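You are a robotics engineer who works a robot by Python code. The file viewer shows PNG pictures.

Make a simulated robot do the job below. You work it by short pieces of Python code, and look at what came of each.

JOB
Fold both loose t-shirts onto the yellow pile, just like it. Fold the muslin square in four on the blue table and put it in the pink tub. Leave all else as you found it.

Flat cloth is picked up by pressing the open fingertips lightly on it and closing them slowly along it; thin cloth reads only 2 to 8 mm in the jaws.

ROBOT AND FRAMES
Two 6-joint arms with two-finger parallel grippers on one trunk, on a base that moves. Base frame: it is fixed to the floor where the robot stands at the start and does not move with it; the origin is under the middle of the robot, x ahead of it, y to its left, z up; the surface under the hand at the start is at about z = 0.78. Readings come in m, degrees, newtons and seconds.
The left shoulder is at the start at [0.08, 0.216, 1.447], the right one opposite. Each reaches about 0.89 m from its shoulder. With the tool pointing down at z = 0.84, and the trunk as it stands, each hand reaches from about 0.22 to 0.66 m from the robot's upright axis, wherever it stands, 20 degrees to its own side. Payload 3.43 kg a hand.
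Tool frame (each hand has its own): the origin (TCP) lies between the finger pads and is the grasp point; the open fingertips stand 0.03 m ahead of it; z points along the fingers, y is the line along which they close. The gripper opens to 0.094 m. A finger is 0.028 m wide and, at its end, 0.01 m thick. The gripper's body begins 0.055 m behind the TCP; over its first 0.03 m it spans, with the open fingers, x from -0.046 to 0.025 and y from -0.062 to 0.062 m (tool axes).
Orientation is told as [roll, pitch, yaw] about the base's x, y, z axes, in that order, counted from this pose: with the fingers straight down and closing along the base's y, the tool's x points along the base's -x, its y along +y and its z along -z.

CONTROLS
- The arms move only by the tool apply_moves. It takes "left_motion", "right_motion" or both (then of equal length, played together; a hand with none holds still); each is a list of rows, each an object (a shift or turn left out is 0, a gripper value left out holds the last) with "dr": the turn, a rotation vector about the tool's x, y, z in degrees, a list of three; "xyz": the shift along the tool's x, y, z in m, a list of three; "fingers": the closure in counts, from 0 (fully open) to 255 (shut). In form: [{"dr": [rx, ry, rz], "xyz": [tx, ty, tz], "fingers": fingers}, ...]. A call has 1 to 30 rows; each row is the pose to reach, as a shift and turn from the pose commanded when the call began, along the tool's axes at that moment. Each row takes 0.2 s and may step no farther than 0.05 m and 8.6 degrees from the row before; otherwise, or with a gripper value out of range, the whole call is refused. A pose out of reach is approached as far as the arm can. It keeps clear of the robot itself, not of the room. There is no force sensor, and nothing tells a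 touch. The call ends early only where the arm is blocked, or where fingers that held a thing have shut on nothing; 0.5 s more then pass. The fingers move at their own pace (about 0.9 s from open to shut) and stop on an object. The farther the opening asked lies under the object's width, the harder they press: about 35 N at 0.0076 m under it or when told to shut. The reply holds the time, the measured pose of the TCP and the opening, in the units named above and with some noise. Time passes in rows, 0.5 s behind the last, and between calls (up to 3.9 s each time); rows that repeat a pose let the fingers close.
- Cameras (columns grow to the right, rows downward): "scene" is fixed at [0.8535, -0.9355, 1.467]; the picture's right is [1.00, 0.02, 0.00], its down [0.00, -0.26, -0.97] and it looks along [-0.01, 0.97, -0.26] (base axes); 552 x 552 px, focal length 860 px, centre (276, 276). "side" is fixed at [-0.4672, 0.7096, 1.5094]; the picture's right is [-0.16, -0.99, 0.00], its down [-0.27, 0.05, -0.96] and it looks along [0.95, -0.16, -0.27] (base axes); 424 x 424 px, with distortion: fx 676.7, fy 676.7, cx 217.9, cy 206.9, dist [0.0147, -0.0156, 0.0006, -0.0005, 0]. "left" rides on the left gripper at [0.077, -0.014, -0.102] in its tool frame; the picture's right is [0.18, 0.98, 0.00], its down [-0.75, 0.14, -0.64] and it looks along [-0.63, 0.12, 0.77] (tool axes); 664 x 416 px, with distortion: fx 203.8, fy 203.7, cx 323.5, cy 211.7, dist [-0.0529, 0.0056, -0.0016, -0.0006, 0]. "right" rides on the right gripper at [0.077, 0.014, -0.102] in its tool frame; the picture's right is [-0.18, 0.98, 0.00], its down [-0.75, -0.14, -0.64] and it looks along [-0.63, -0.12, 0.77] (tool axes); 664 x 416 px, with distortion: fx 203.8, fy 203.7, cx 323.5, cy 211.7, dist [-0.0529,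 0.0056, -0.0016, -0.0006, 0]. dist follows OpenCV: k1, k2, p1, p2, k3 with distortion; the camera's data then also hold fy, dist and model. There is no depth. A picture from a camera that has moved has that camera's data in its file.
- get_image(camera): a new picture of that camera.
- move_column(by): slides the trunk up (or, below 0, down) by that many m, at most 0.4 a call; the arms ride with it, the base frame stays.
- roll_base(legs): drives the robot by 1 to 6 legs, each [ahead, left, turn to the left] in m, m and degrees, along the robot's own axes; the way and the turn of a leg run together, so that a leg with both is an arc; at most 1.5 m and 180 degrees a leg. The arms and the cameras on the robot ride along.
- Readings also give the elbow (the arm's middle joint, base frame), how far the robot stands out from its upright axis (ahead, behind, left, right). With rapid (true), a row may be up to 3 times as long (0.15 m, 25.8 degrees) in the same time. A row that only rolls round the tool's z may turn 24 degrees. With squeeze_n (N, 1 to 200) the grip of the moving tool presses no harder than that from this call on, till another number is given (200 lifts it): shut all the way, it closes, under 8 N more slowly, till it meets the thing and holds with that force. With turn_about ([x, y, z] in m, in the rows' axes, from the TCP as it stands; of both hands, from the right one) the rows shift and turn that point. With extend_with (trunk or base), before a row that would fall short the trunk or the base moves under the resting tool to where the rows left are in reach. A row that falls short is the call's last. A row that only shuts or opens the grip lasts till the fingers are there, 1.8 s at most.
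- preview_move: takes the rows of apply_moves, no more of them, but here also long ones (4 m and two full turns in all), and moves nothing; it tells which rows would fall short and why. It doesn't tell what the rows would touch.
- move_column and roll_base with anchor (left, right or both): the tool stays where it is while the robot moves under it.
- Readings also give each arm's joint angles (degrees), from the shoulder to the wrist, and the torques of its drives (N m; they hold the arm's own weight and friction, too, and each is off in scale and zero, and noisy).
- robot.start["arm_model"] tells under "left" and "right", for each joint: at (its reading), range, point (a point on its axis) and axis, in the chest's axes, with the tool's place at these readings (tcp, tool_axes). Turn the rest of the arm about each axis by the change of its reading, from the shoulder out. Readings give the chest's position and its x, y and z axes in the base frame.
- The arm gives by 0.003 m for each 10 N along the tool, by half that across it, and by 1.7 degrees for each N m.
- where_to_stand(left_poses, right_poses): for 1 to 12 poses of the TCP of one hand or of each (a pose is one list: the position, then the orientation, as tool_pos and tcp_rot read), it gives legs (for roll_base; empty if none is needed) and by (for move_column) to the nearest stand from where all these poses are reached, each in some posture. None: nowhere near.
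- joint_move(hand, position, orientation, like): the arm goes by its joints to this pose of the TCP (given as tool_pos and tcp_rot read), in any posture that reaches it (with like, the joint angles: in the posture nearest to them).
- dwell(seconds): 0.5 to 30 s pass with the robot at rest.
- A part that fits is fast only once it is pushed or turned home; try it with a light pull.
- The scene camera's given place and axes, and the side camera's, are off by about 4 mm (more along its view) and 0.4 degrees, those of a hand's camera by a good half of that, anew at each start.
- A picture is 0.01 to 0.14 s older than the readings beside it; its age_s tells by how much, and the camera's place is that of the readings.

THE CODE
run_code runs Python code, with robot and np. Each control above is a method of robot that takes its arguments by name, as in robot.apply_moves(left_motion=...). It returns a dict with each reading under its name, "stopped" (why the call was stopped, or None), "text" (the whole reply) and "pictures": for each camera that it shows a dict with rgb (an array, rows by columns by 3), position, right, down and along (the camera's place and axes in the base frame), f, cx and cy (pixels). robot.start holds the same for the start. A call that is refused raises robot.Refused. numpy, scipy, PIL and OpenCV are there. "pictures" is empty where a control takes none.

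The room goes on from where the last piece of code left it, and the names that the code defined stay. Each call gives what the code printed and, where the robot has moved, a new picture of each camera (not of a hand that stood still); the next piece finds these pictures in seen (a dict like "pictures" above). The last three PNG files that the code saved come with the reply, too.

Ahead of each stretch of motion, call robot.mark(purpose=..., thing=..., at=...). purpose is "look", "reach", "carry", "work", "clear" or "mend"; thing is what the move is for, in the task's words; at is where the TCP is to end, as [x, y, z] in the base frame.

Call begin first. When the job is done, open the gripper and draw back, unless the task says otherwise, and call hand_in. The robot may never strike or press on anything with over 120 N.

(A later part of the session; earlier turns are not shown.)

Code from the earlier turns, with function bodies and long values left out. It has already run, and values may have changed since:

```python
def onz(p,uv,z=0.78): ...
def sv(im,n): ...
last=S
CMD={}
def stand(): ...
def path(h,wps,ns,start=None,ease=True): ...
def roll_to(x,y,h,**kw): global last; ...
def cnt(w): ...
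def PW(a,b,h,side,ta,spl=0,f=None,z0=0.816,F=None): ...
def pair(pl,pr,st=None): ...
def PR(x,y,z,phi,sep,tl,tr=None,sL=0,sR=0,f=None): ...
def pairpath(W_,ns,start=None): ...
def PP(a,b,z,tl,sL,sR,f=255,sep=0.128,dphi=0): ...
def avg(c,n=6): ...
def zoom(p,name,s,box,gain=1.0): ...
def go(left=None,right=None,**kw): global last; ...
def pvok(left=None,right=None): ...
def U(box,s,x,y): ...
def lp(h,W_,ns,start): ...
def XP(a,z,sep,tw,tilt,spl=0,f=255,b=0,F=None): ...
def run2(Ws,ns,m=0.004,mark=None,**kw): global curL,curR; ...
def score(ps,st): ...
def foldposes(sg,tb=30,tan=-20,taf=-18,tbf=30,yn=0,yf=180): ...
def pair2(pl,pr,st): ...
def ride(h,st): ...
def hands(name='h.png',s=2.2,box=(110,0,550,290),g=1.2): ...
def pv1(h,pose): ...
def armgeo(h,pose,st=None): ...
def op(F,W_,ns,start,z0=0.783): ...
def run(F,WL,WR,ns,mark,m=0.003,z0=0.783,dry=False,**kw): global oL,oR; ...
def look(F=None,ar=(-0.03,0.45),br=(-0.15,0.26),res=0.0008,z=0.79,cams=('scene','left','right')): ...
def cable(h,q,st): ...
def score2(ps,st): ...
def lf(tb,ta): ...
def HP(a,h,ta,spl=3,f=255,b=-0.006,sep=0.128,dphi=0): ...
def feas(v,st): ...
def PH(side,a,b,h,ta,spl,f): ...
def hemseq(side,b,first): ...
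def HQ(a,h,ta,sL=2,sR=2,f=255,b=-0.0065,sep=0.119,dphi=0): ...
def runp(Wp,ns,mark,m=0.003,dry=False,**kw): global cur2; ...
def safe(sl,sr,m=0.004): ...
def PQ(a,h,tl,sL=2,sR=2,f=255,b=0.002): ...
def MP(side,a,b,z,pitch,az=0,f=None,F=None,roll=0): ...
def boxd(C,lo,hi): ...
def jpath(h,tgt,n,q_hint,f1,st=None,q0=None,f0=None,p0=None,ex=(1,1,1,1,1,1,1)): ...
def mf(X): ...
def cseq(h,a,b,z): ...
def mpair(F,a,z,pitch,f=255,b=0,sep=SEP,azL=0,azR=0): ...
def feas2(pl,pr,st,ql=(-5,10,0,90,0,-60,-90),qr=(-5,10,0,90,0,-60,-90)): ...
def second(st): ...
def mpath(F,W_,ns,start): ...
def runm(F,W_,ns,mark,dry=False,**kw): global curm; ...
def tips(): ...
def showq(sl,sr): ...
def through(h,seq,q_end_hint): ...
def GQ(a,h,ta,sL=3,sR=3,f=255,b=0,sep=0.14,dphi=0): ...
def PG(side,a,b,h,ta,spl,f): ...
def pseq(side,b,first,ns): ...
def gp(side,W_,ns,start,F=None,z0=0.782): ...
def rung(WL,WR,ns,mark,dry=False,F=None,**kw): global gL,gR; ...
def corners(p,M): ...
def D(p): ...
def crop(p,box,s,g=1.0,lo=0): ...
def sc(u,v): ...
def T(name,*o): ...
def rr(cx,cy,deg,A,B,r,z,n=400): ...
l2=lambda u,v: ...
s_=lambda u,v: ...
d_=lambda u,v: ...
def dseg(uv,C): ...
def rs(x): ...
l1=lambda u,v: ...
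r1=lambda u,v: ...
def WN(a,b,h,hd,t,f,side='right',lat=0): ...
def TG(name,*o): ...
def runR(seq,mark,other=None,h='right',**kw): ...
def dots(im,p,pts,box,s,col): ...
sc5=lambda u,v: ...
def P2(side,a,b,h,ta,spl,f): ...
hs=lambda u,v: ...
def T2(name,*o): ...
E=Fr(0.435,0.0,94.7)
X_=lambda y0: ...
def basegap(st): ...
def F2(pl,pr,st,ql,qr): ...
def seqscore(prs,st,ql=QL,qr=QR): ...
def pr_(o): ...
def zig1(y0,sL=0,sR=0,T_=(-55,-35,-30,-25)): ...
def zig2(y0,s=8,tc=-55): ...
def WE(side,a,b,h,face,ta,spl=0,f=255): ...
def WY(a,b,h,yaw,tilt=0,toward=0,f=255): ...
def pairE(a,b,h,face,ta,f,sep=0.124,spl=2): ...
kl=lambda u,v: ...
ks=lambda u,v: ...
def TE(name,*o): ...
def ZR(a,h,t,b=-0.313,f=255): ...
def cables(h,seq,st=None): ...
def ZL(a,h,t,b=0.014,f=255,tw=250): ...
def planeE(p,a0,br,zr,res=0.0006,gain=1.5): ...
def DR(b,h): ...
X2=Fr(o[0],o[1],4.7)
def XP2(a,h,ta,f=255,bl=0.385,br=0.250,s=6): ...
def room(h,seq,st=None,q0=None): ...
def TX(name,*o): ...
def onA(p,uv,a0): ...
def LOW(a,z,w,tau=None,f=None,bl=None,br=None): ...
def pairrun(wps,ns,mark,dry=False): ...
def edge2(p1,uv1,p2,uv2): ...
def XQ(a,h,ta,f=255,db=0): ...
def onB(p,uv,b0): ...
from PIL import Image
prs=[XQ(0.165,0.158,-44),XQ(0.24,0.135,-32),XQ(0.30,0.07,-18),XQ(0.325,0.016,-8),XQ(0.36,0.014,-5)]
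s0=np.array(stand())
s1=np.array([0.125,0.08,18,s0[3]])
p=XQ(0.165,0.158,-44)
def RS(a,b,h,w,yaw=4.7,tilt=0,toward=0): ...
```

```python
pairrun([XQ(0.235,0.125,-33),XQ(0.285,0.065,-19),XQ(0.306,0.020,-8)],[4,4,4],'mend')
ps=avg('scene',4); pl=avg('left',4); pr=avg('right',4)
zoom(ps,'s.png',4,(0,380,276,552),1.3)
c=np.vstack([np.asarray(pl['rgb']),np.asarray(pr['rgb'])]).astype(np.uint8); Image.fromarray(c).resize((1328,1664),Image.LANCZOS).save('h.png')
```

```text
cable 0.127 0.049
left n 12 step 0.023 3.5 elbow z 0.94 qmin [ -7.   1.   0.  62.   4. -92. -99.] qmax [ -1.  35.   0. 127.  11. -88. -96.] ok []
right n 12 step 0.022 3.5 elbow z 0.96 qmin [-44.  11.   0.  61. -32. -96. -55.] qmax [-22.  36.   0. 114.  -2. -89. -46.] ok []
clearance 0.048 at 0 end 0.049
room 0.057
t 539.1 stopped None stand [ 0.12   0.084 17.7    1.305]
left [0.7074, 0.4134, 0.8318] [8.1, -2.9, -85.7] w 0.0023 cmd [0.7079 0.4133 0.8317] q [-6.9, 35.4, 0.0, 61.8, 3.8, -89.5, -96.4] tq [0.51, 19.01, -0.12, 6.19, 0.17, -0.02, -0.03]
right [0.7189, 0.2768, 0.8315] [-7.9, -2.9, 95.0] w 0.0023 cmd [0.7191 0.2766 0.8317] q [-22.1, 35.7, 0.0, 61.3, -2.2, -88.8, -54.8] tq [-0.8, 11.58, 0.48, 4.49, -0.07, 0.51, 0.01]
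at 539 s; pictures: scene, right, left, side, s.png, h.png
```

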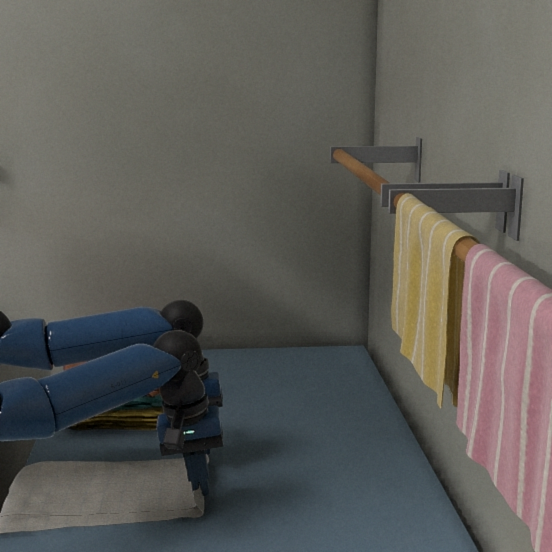

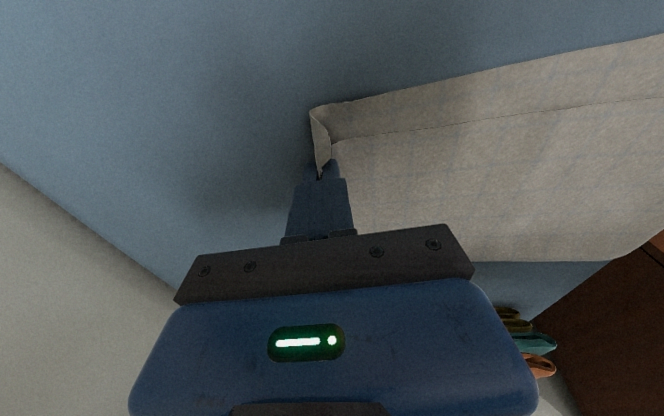

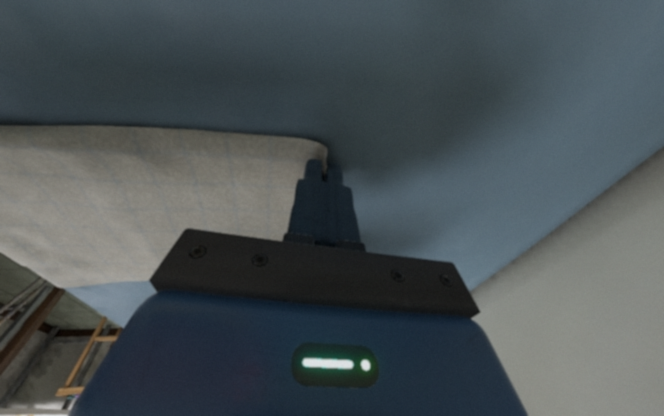

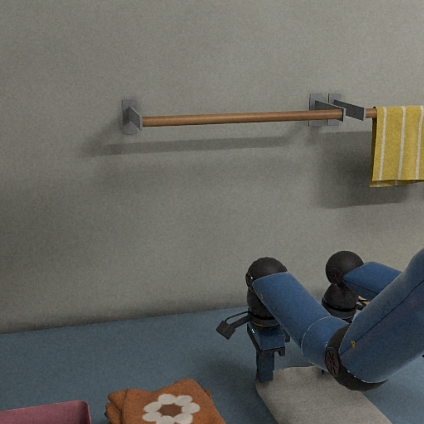

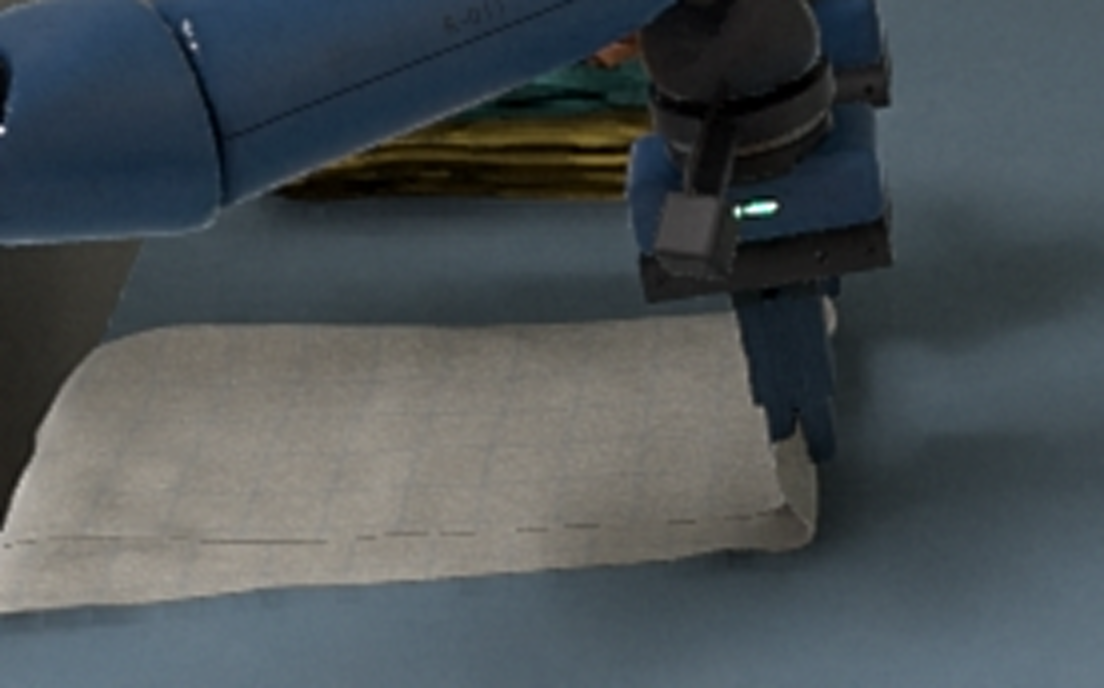

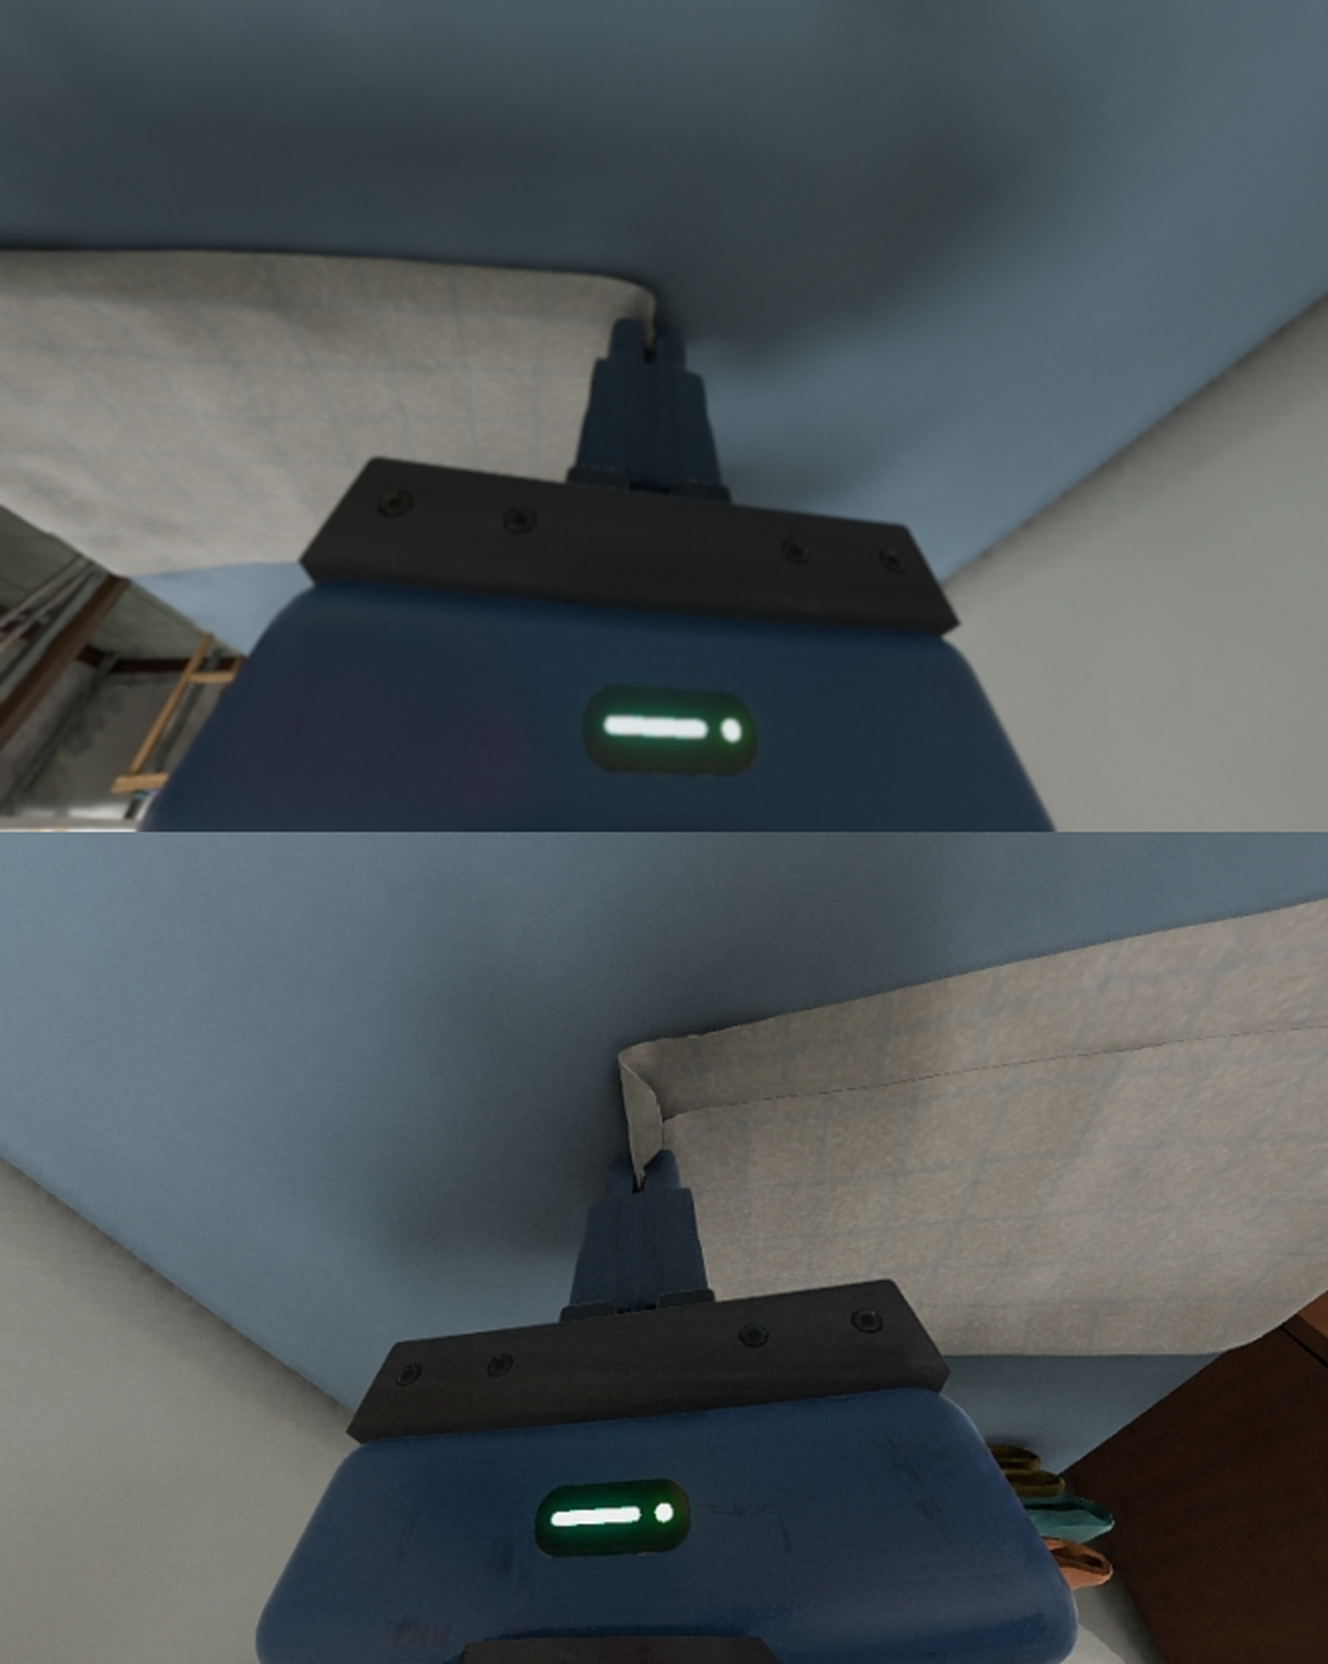

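```python
f=cnt(0.022)
pairrun([XQ(0.311,0.016,-6),XQ(0.311,0.016,-6,f),XQ(0.345,0.013,-3,f),XQ(0.362,0.016,-5,f),XQ(0.355,0.06,-10,cnt(0.04))],[1,2,4,2,2],'clear')
ps=avg('scene',4); pl=avg('left',4); pr=avg('right',4)
zoom(ps,'s.png',4,(0,380,276,552),1.3)
c=np.vstack([np.asarray(pl['rgb']),np.asarray(pr['rgb'])]).astype(np.uint8); Image.fromarray(c).resize((1328,1664),Image.LANCZOS).save('h.png')
```

```text
cable 0.125 0.1
left n 11 step 0.030 2.5 elbow z 1.04 qmin [ -7.  38.   0.  12.   3. -89. -97.] qmax [ -7.  61.   0.  57.   4. -68. -96.] ok []
right n 11 step 0.030 2.5 elbow z 1.04 qmin [-22.  38.   0.  30.  -3. -88. -58.] qmax [-19.  52.   0.  56.   1. -76. -56.] ok []
clearance 0.049 at 0 end 0.049
room 0.058
PREVIEW left hand would fall short: row 10, 11 (row 10: joint 3 at its end (1 is at the shoulder); short by 0.01 m and 2.0 degrees; another posture of the arm reaches the last pose; with extend_with the robot looks for a place from which the rows are in reach)
at 539 s; pictures: scene, side, s.png, h.png
```

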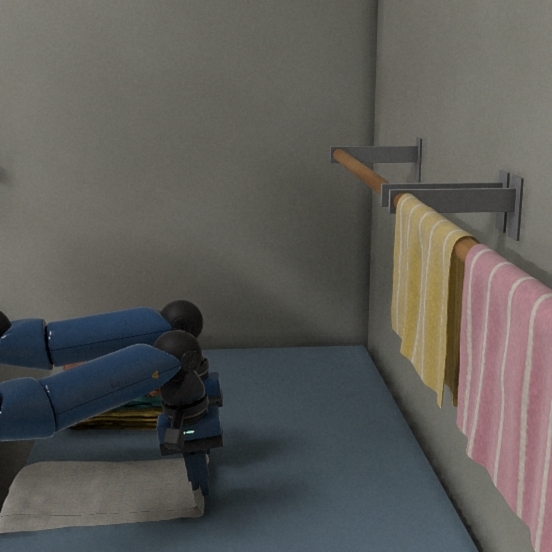

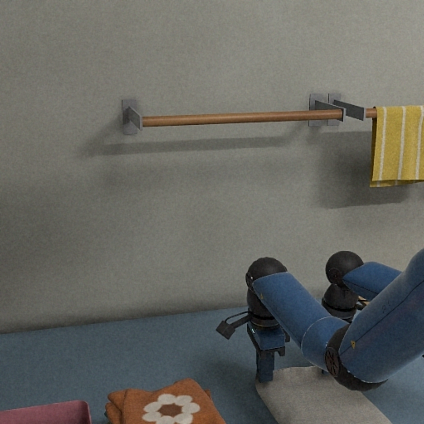

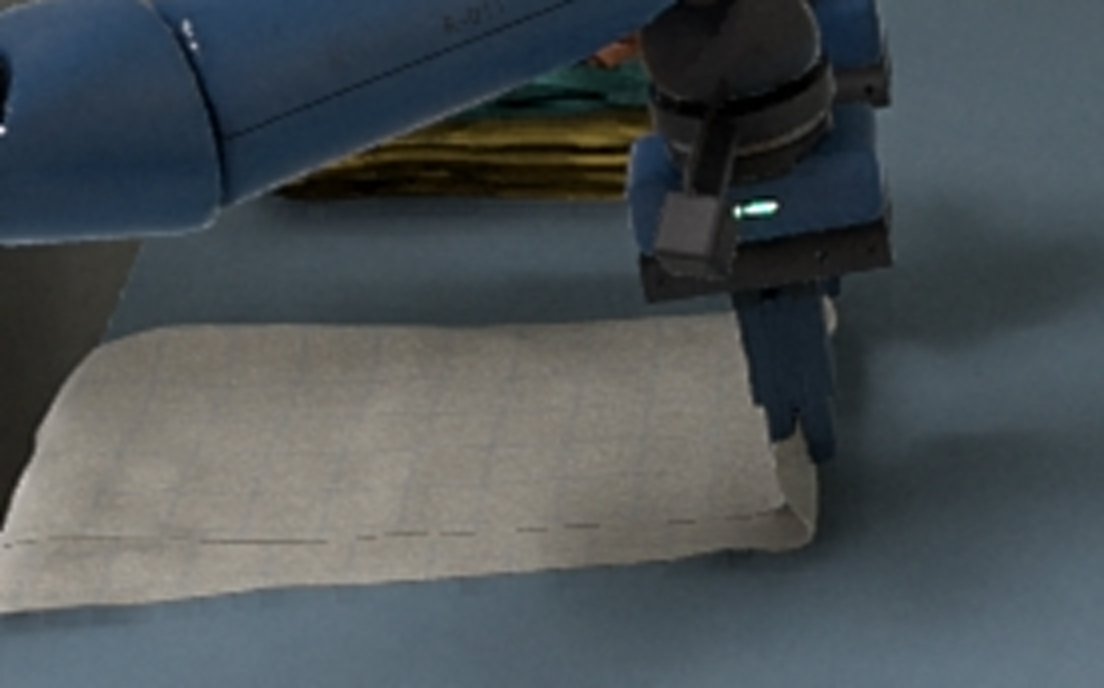

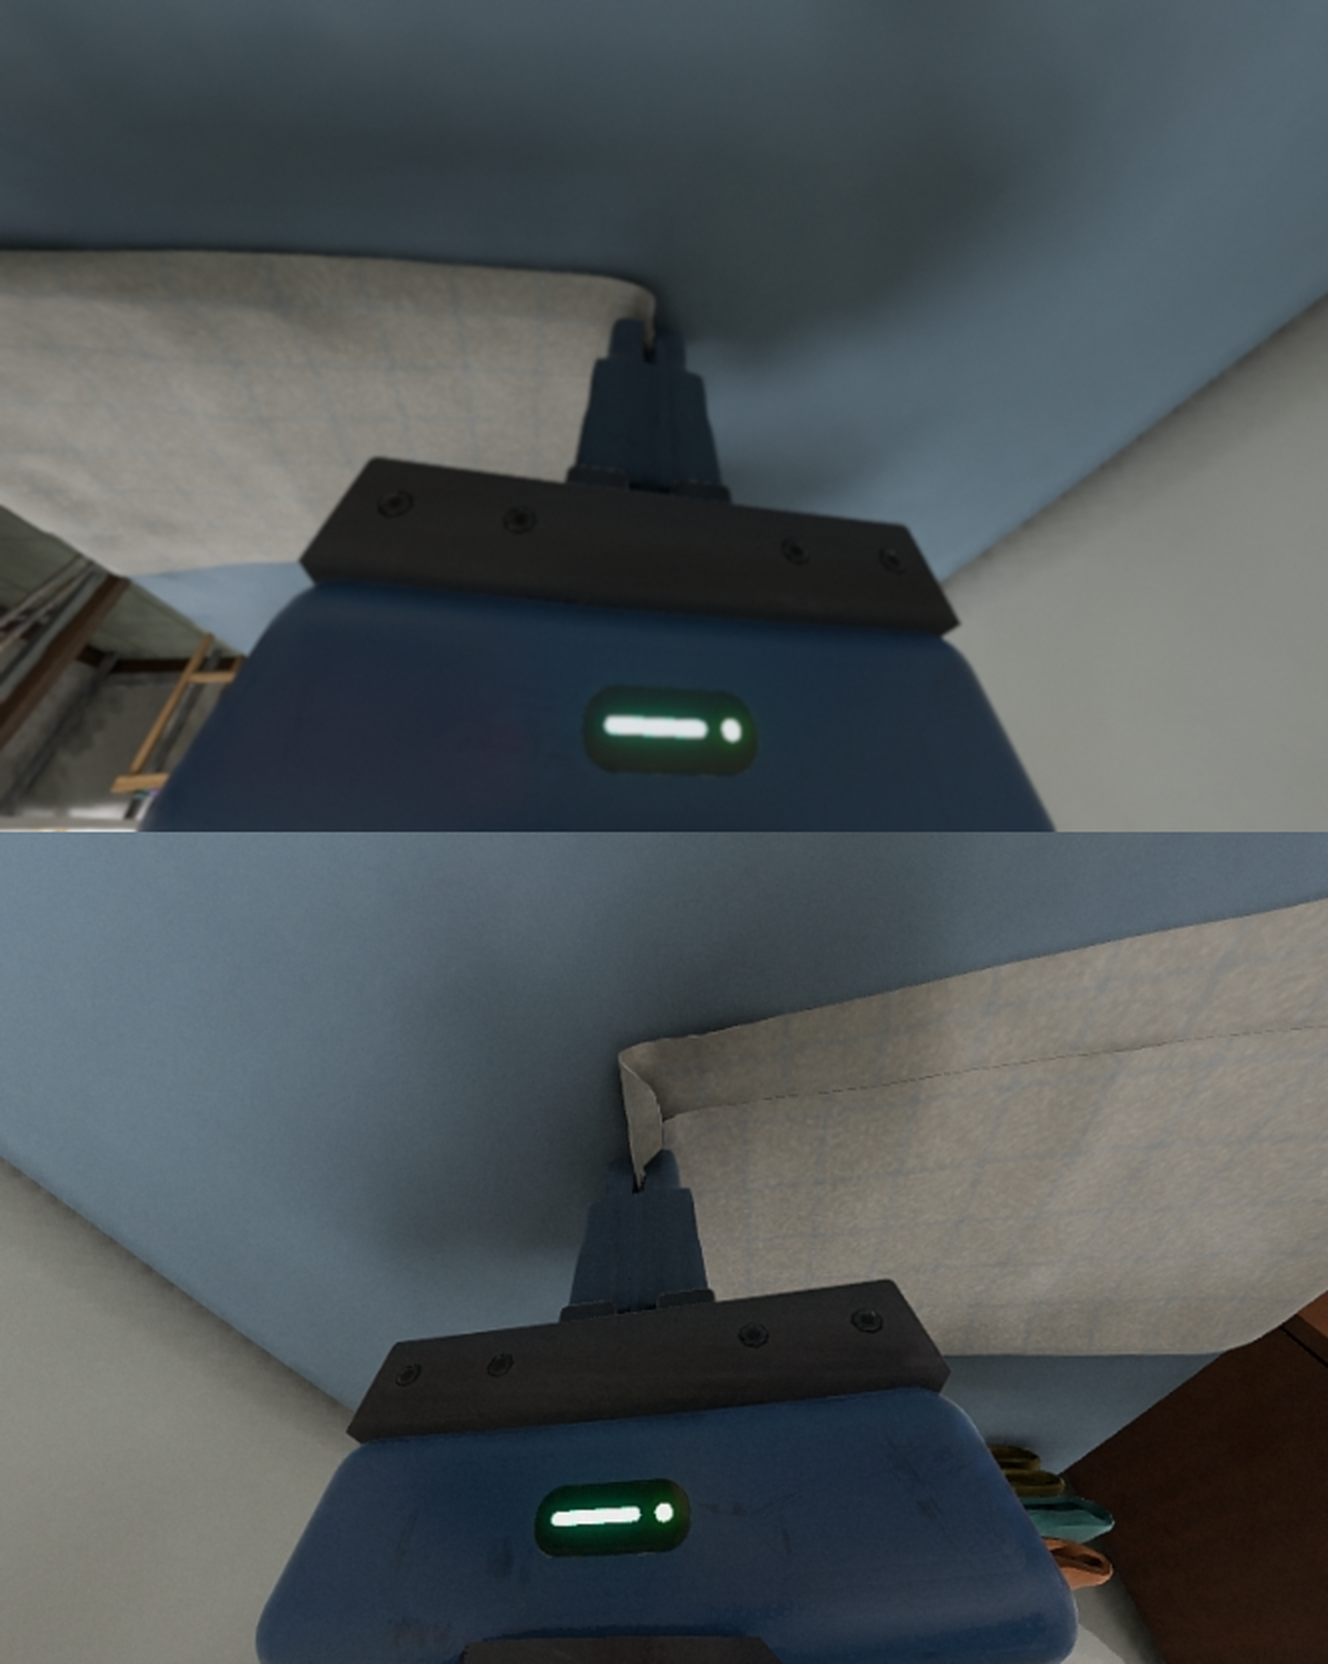

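```python
f=cnt(0.022)
pairrun([XQ(0.311,0.016,-8),XQ(0.311,0.016,-8,f),XQ(0.342,0.013,-10,f),XQ(0.360,0.015,-14,f),XQ(0.352,0.06,-18,cnt(0.04))],[1,2,4,2,2],'clear')
ps=avg('scene',4); pl=avg('left',4); pr=avg('right',4)
zoom(ps,'s.png',4,(0,380,276,552),1.3)
c=np.vstack([np.asarray(pl['rgb']),np.asarray(pr['rgb'])]).astype(np.uint8); Image.fromarray(c).resize((1328,1664),Image.LANCZOS).save('h.png')
```

```text
cable 0.126 0.099
left n 11 step 0.031 2.0 elbow z 1.04 qmin [ -7.  36.   0.  47.   4. -88. -97.] qmax [ -7.  43.   0.  65.   5. -76. -97.] ok []
right n 11 step 0.031 2.0 elbow z 1.04 qmin [-22.  37.   0.  48.  -8. -87. -56.] qmax [-21.  42.   0.  64.  -2. -77. -55.] ok []
clearance 0.049 at 0 end 0.049
room 0.055
t 543.1 stopped None stand [ 0.12   0.084 17.7    1.305]
left [0.7484, 0.4161, 0.8707] [18.0, -2.7, -86.2] w 0.0403 cmd [0.7487 0.4167 0.8705] q [-7.0, 37.0, 0.0, 64.5, 4.8, -83.9, -96.6] tq [0.49, 20.41, -0.08, 5.92, 0.12, 0.23, -0.03]
right [0.7598, 0.2795, 0.8706] [-17.9, -2.8, 95.6] w 0.0403 cmd [0.7599 0.28   0.8705] q [-21.6, 36.9, 0.0, 64.6, -7.7, -85.1, -55.9] tq [-0.71, 12.73, -0.24, 3.86, -0.13, 0.72, 0.11]
at 543 s; pictures: scene, right, left, side, s.png, h.png
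```

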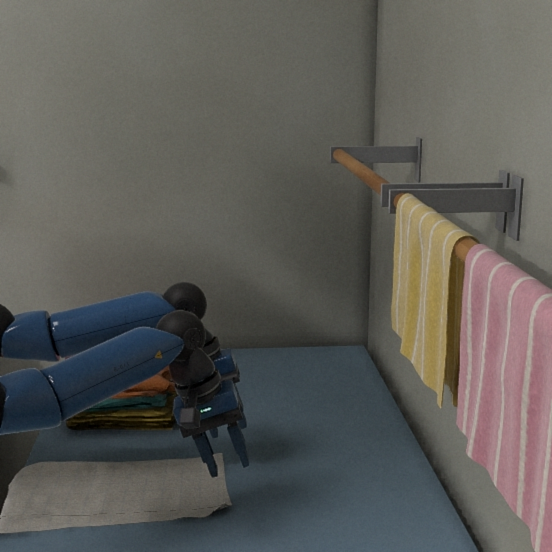

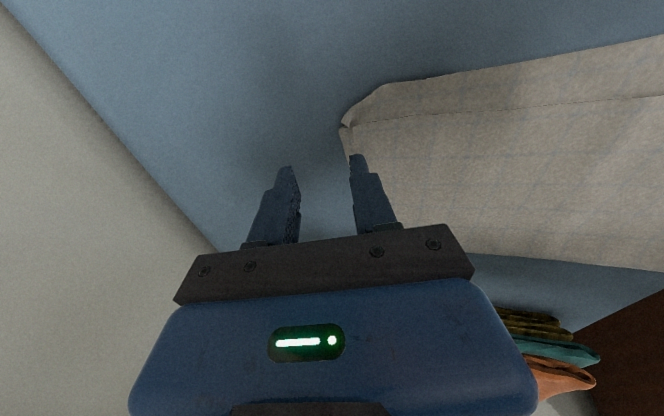

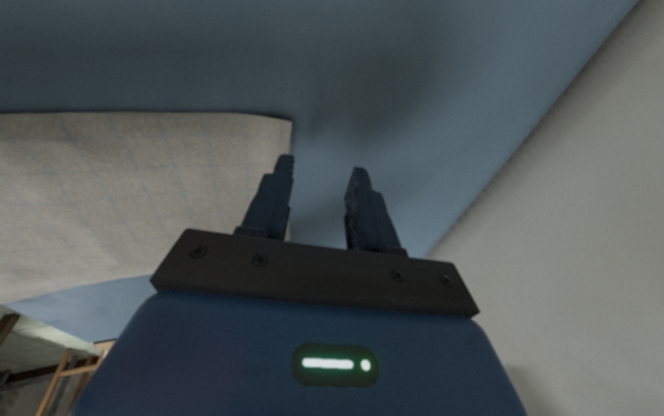

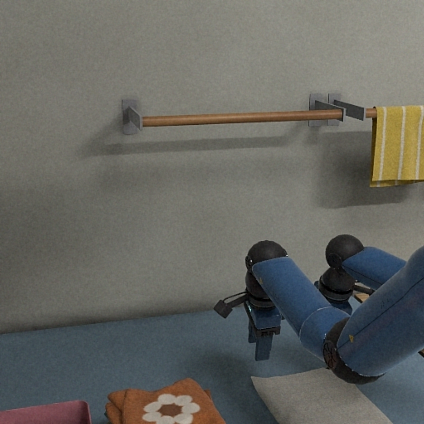

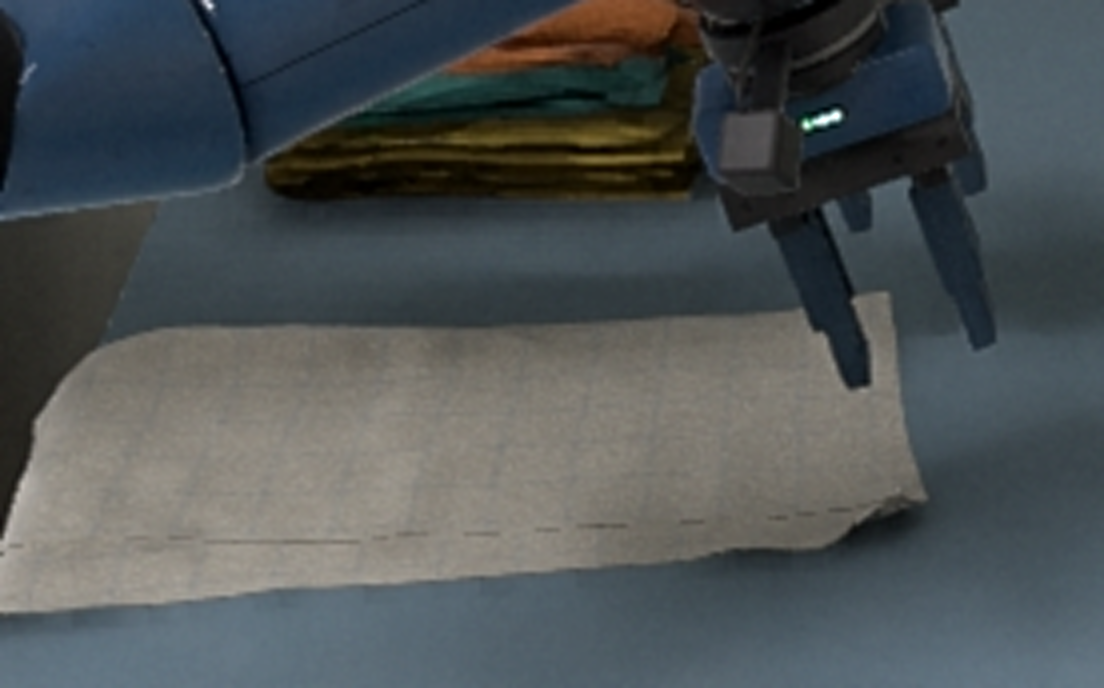

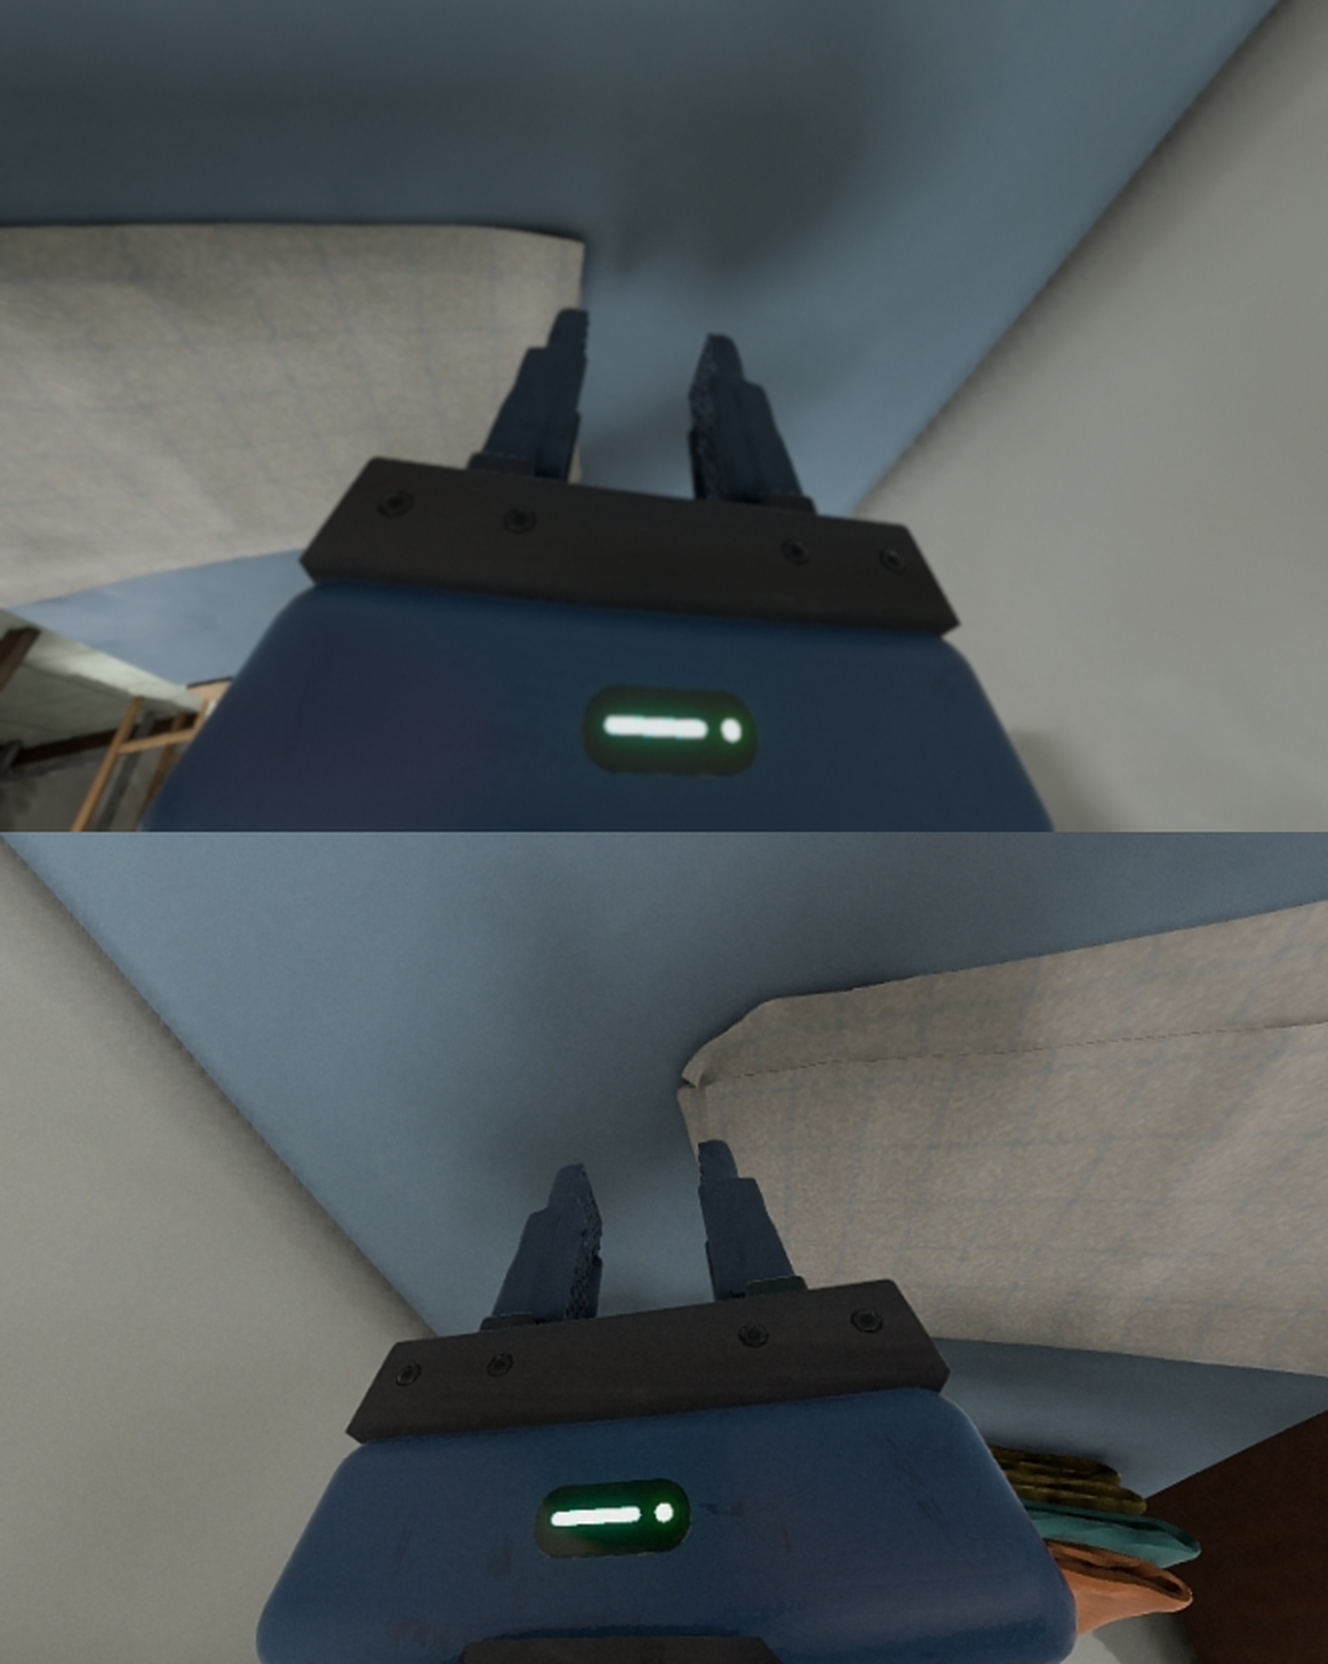

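```python
o=look(X2,(-0.05,0.40),(0.14,0.44),0.0005,0.783,('scene','right'))
pr=avg('right',8); sv(crop(pr,(320,60,420,150),10,1.4),'c.png')
for uv in [(660,35),(560,57),(480,75),(420,82),(385,84),(343,122),(350,128),(420,116),(500,108),(580,101),(660,96)]:
    p=onz(pr,uv,0.782); print(uv,np.round(np.ravel(X2.inv(p[:2])),4))
```

```text
(660, 35) [0.1706 0.1997]
(560, 57) [0.2099 0.2043]
(480, 75) [0.2505 0.2102]
(420, 82) [0.2876 0.2109]
(385, 84) [0.3118 0.2097]
(343, 122) [0.3475 0.2357]
(350, 128) [0.3418 0.2414]
(420, 116) [0.2851 0.2349]
(500, 108) [0.2324 0.2322]
(580, 101) [0.1878 0.2302]
(660, 96) [0.1502 0.23  ]
at 543 s; pictures: o.png, c.png
```

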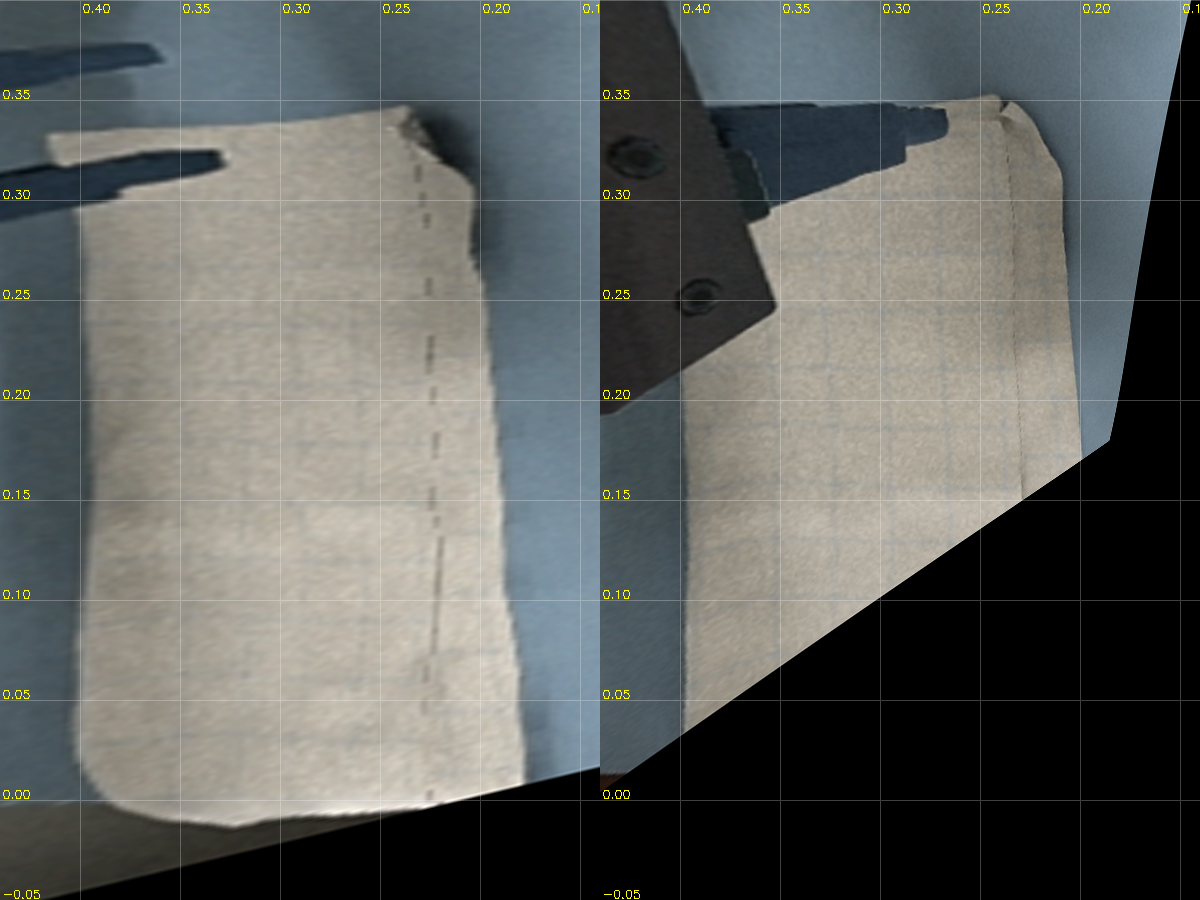

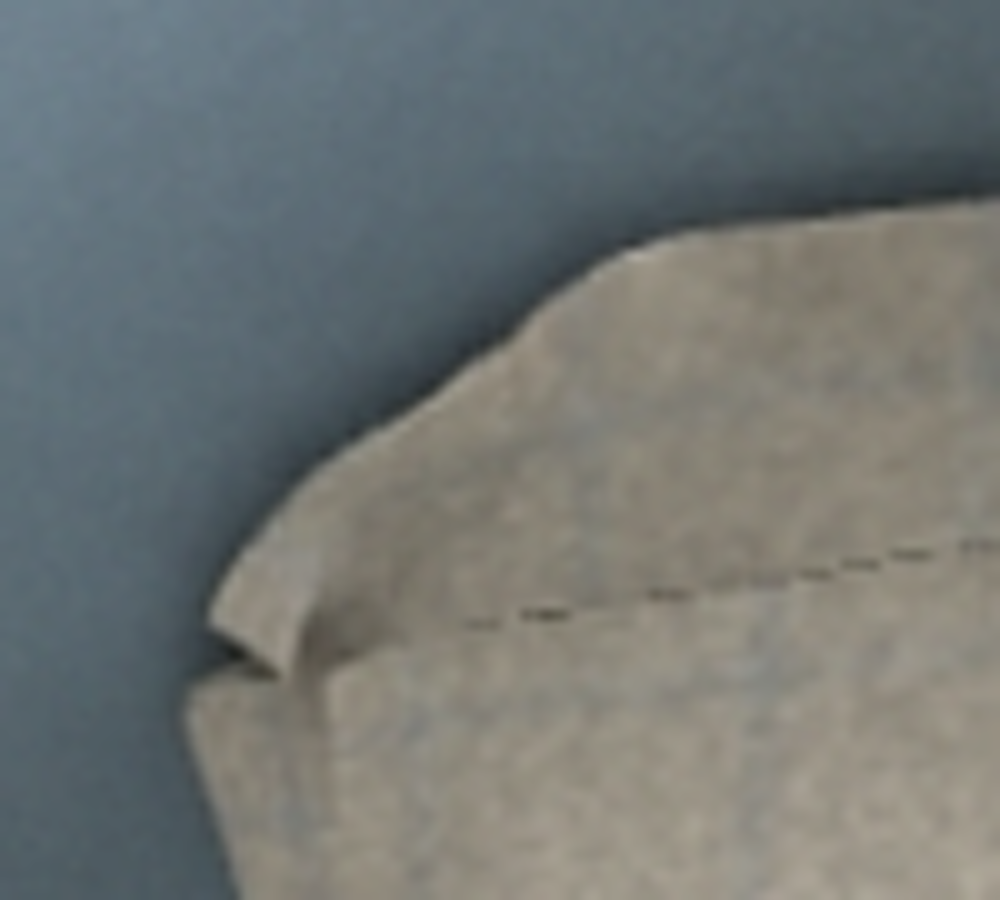

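```python
from scipy.spatial.transform import Rotation as Rot
def PIN(a,bA,w,zA,tilt=2.0,lean=0):
    "right hand closing along b; inner tip edge of the -b finger at (a,bA,zA)"
    A=np.r_[X2.a,0];B=np.r_[X2.b,0]
    M=np.c_[-A,B,[0,0,-1]]
    M=Rot.from_rotvec(A*np.radians(tilt)).as_matrix()@M
    M=Rot.from_rotvec(-B*np.radians(lean)).as_matrix()@M
    p=np.r_[X2.o+a*X2.a+bA*X2.b,zA]+M[:,1]*w/2-M[:,2]*0.03
    return (p,M,cnt(w))
q=PIN(0.07,0.198,0.044,0.83); print(q)
mid=PW(0.22,0.235,0.09,'right',-8,0,cnt(0.044),0.782,X2)
Mm=Rot.from_rotvec([0,0,np.radians(-42)]).as_matrix()@mid[1]
seq=path('right',[(mid[0],Mm,mid[2]),q],[7,8])
print(cables('right',seq))
runR(seq,'mend')
pr=avg('right',8); sv(crop(pr,(130,20,530,260),3,1.4),'c.png')
o=look(X2,(-0.05,0.25),(0.12,0.44),0.0005,0.783,('scene','right'))
```

```text
(array([0.49081158, 0.22426685, 0.86074951]), array([[-9.96637387e-01, -8.18885939e-02, -2.85961271e-03],
       [-8.19385086e-02,  9.96030262e-01,  3.47821432e-02],
       [-3.43235955e-20,  3.48994967e-02, -9.99390827e-01]]), 136)
0.068
right n 15 step 0.021 6.3 elbow z 0.95 qmin [ -36.    8.    0.   69.  -10. -114.  -49.] qmax [-23.  36.   0. 109.   1. -90.  50.] BAD [(7, np.float64(0.005), np.float64(1.4)), (8, np.float64(0.008), np.float64(2.6)), (9, np.float64(0.01), np.float64(3.4)), (10, np.float64(0.011), np.float64(3.8)), (11, np.float64(0.01), np.float64(3.8)), (12, np.float64(0.009), np.float64(3.4)), (13, np.float64(0.007), np.float64(2.6)), (14, np.float64(0.003), np.float64(1.4))]
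clearance 0.046 at 1 end 0.061
room 0.121
at 543 s; pictures: c.png, o.png
```

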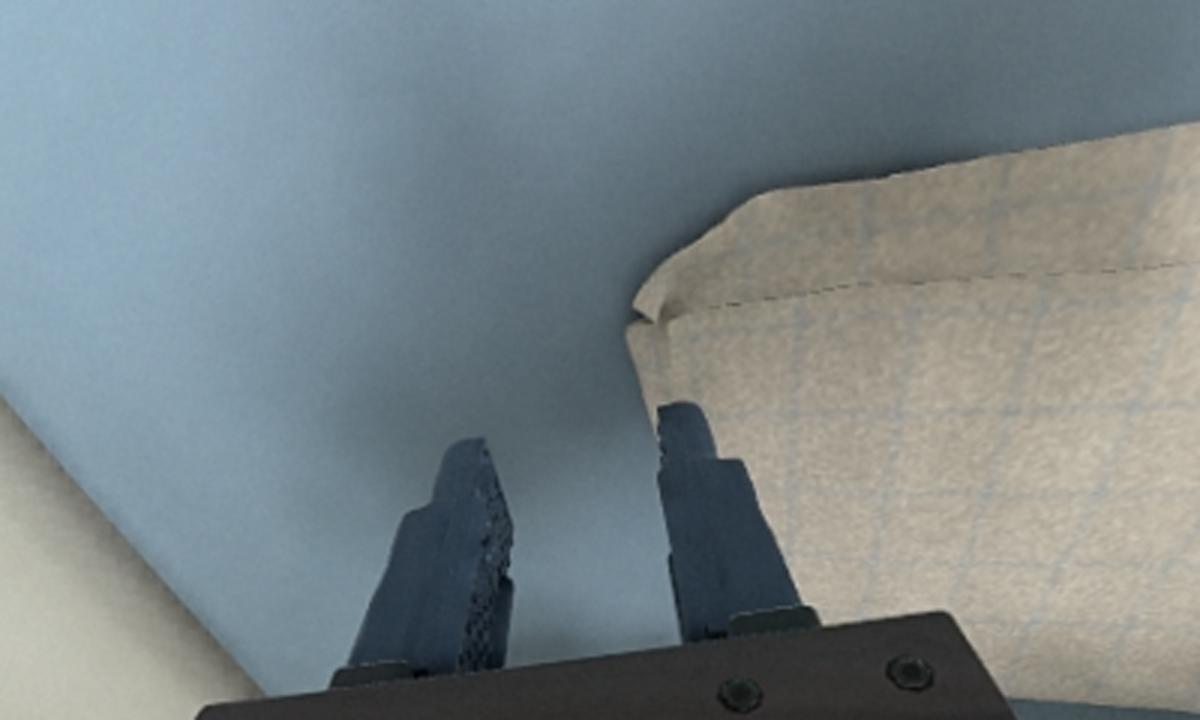

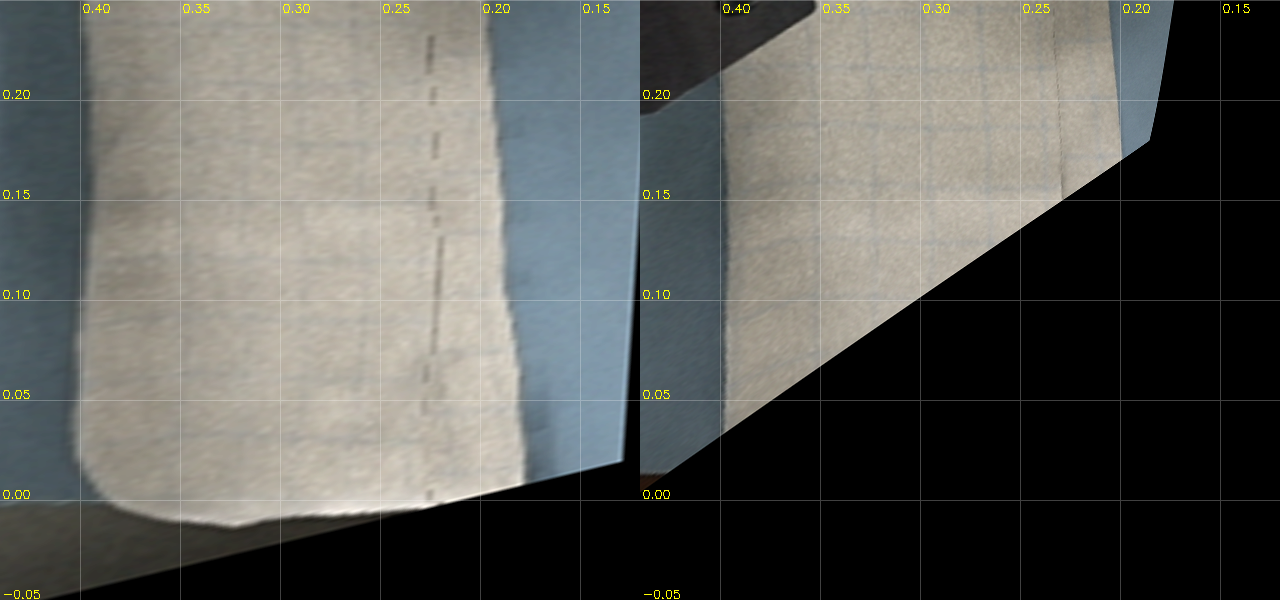

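```python
q=PIN(0.07,0.198,0.044,0.812,2,0)
mid=PW(0.22,0.235,0.055,'right',-14,0,cnt(0.044),0.782,X2)
m0=PW(0.22,0.235,0.055,'right',0,0,cnt(0.044),0.782,X2)
Mm=Rot.from_rotvec(np.r_[X2.b,0]*np.radians(-12)).as_matrix()@Rot.from_rotvec([0,0,np.radians(-42)]).as_matrix()@m0[1]
print(np.round(Mm,2))
seq=path('right',[(mid[0],Mm,mid[2]),q],[7,8])
print(cables('right',seq))
runR(seq,'mend')
pr=avg('right',8); sv(crop(pr,(130,20,530,260),3,1.4),'c.png')
o=look(X2,(-0.05,0.25),(0.12,0.44),0.0005,0.783,('scene','right'))
```

```text
[[-0.59 -0.78  0.21]
 [-0.79  0.61  0.02]
 [-0.14 -0.15 -0.98]]
0.068
right n 15 step 0.019 6.2 elbow z 0.95 qmin [ -36.    8.    0.   69.   -9. -113.  -49.] qmax [-23.  34.   0. 107.   1. -88.  50.] ok []
clearance 0.048 at 0 end 0.068
room 0.107
t 546.5 stopped None stand [ 0.12   0.084 17.7    1.305]
left [0.7483, 0.4163, 0.8704] [18.0, -2.7, -86.2] w 0.0403 cmd [0.7487 0.4167 0.8705] q [-7.0, 37.0, 0.0, 64.5, 4.8, -84.0, -96.6] tq [0.49, 19.86, -0.03, 6.26, 0.11, 0.23, -0.02]
right [0.4904, 0.2238, 0.843] [2.0, 0.1, 4.6] w 0.0431 cmd [0.4908 0.2243 0.8427] q [-35.9, 7.5, 0.0, 106.8, 1.5, -112.8, 50.0] tq [-0.59, 6.68, 0.65, 3.63, 0.16, 0.34, 0.07]
at 546 s; pictures: scene, right, side, c.png, o.png
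```

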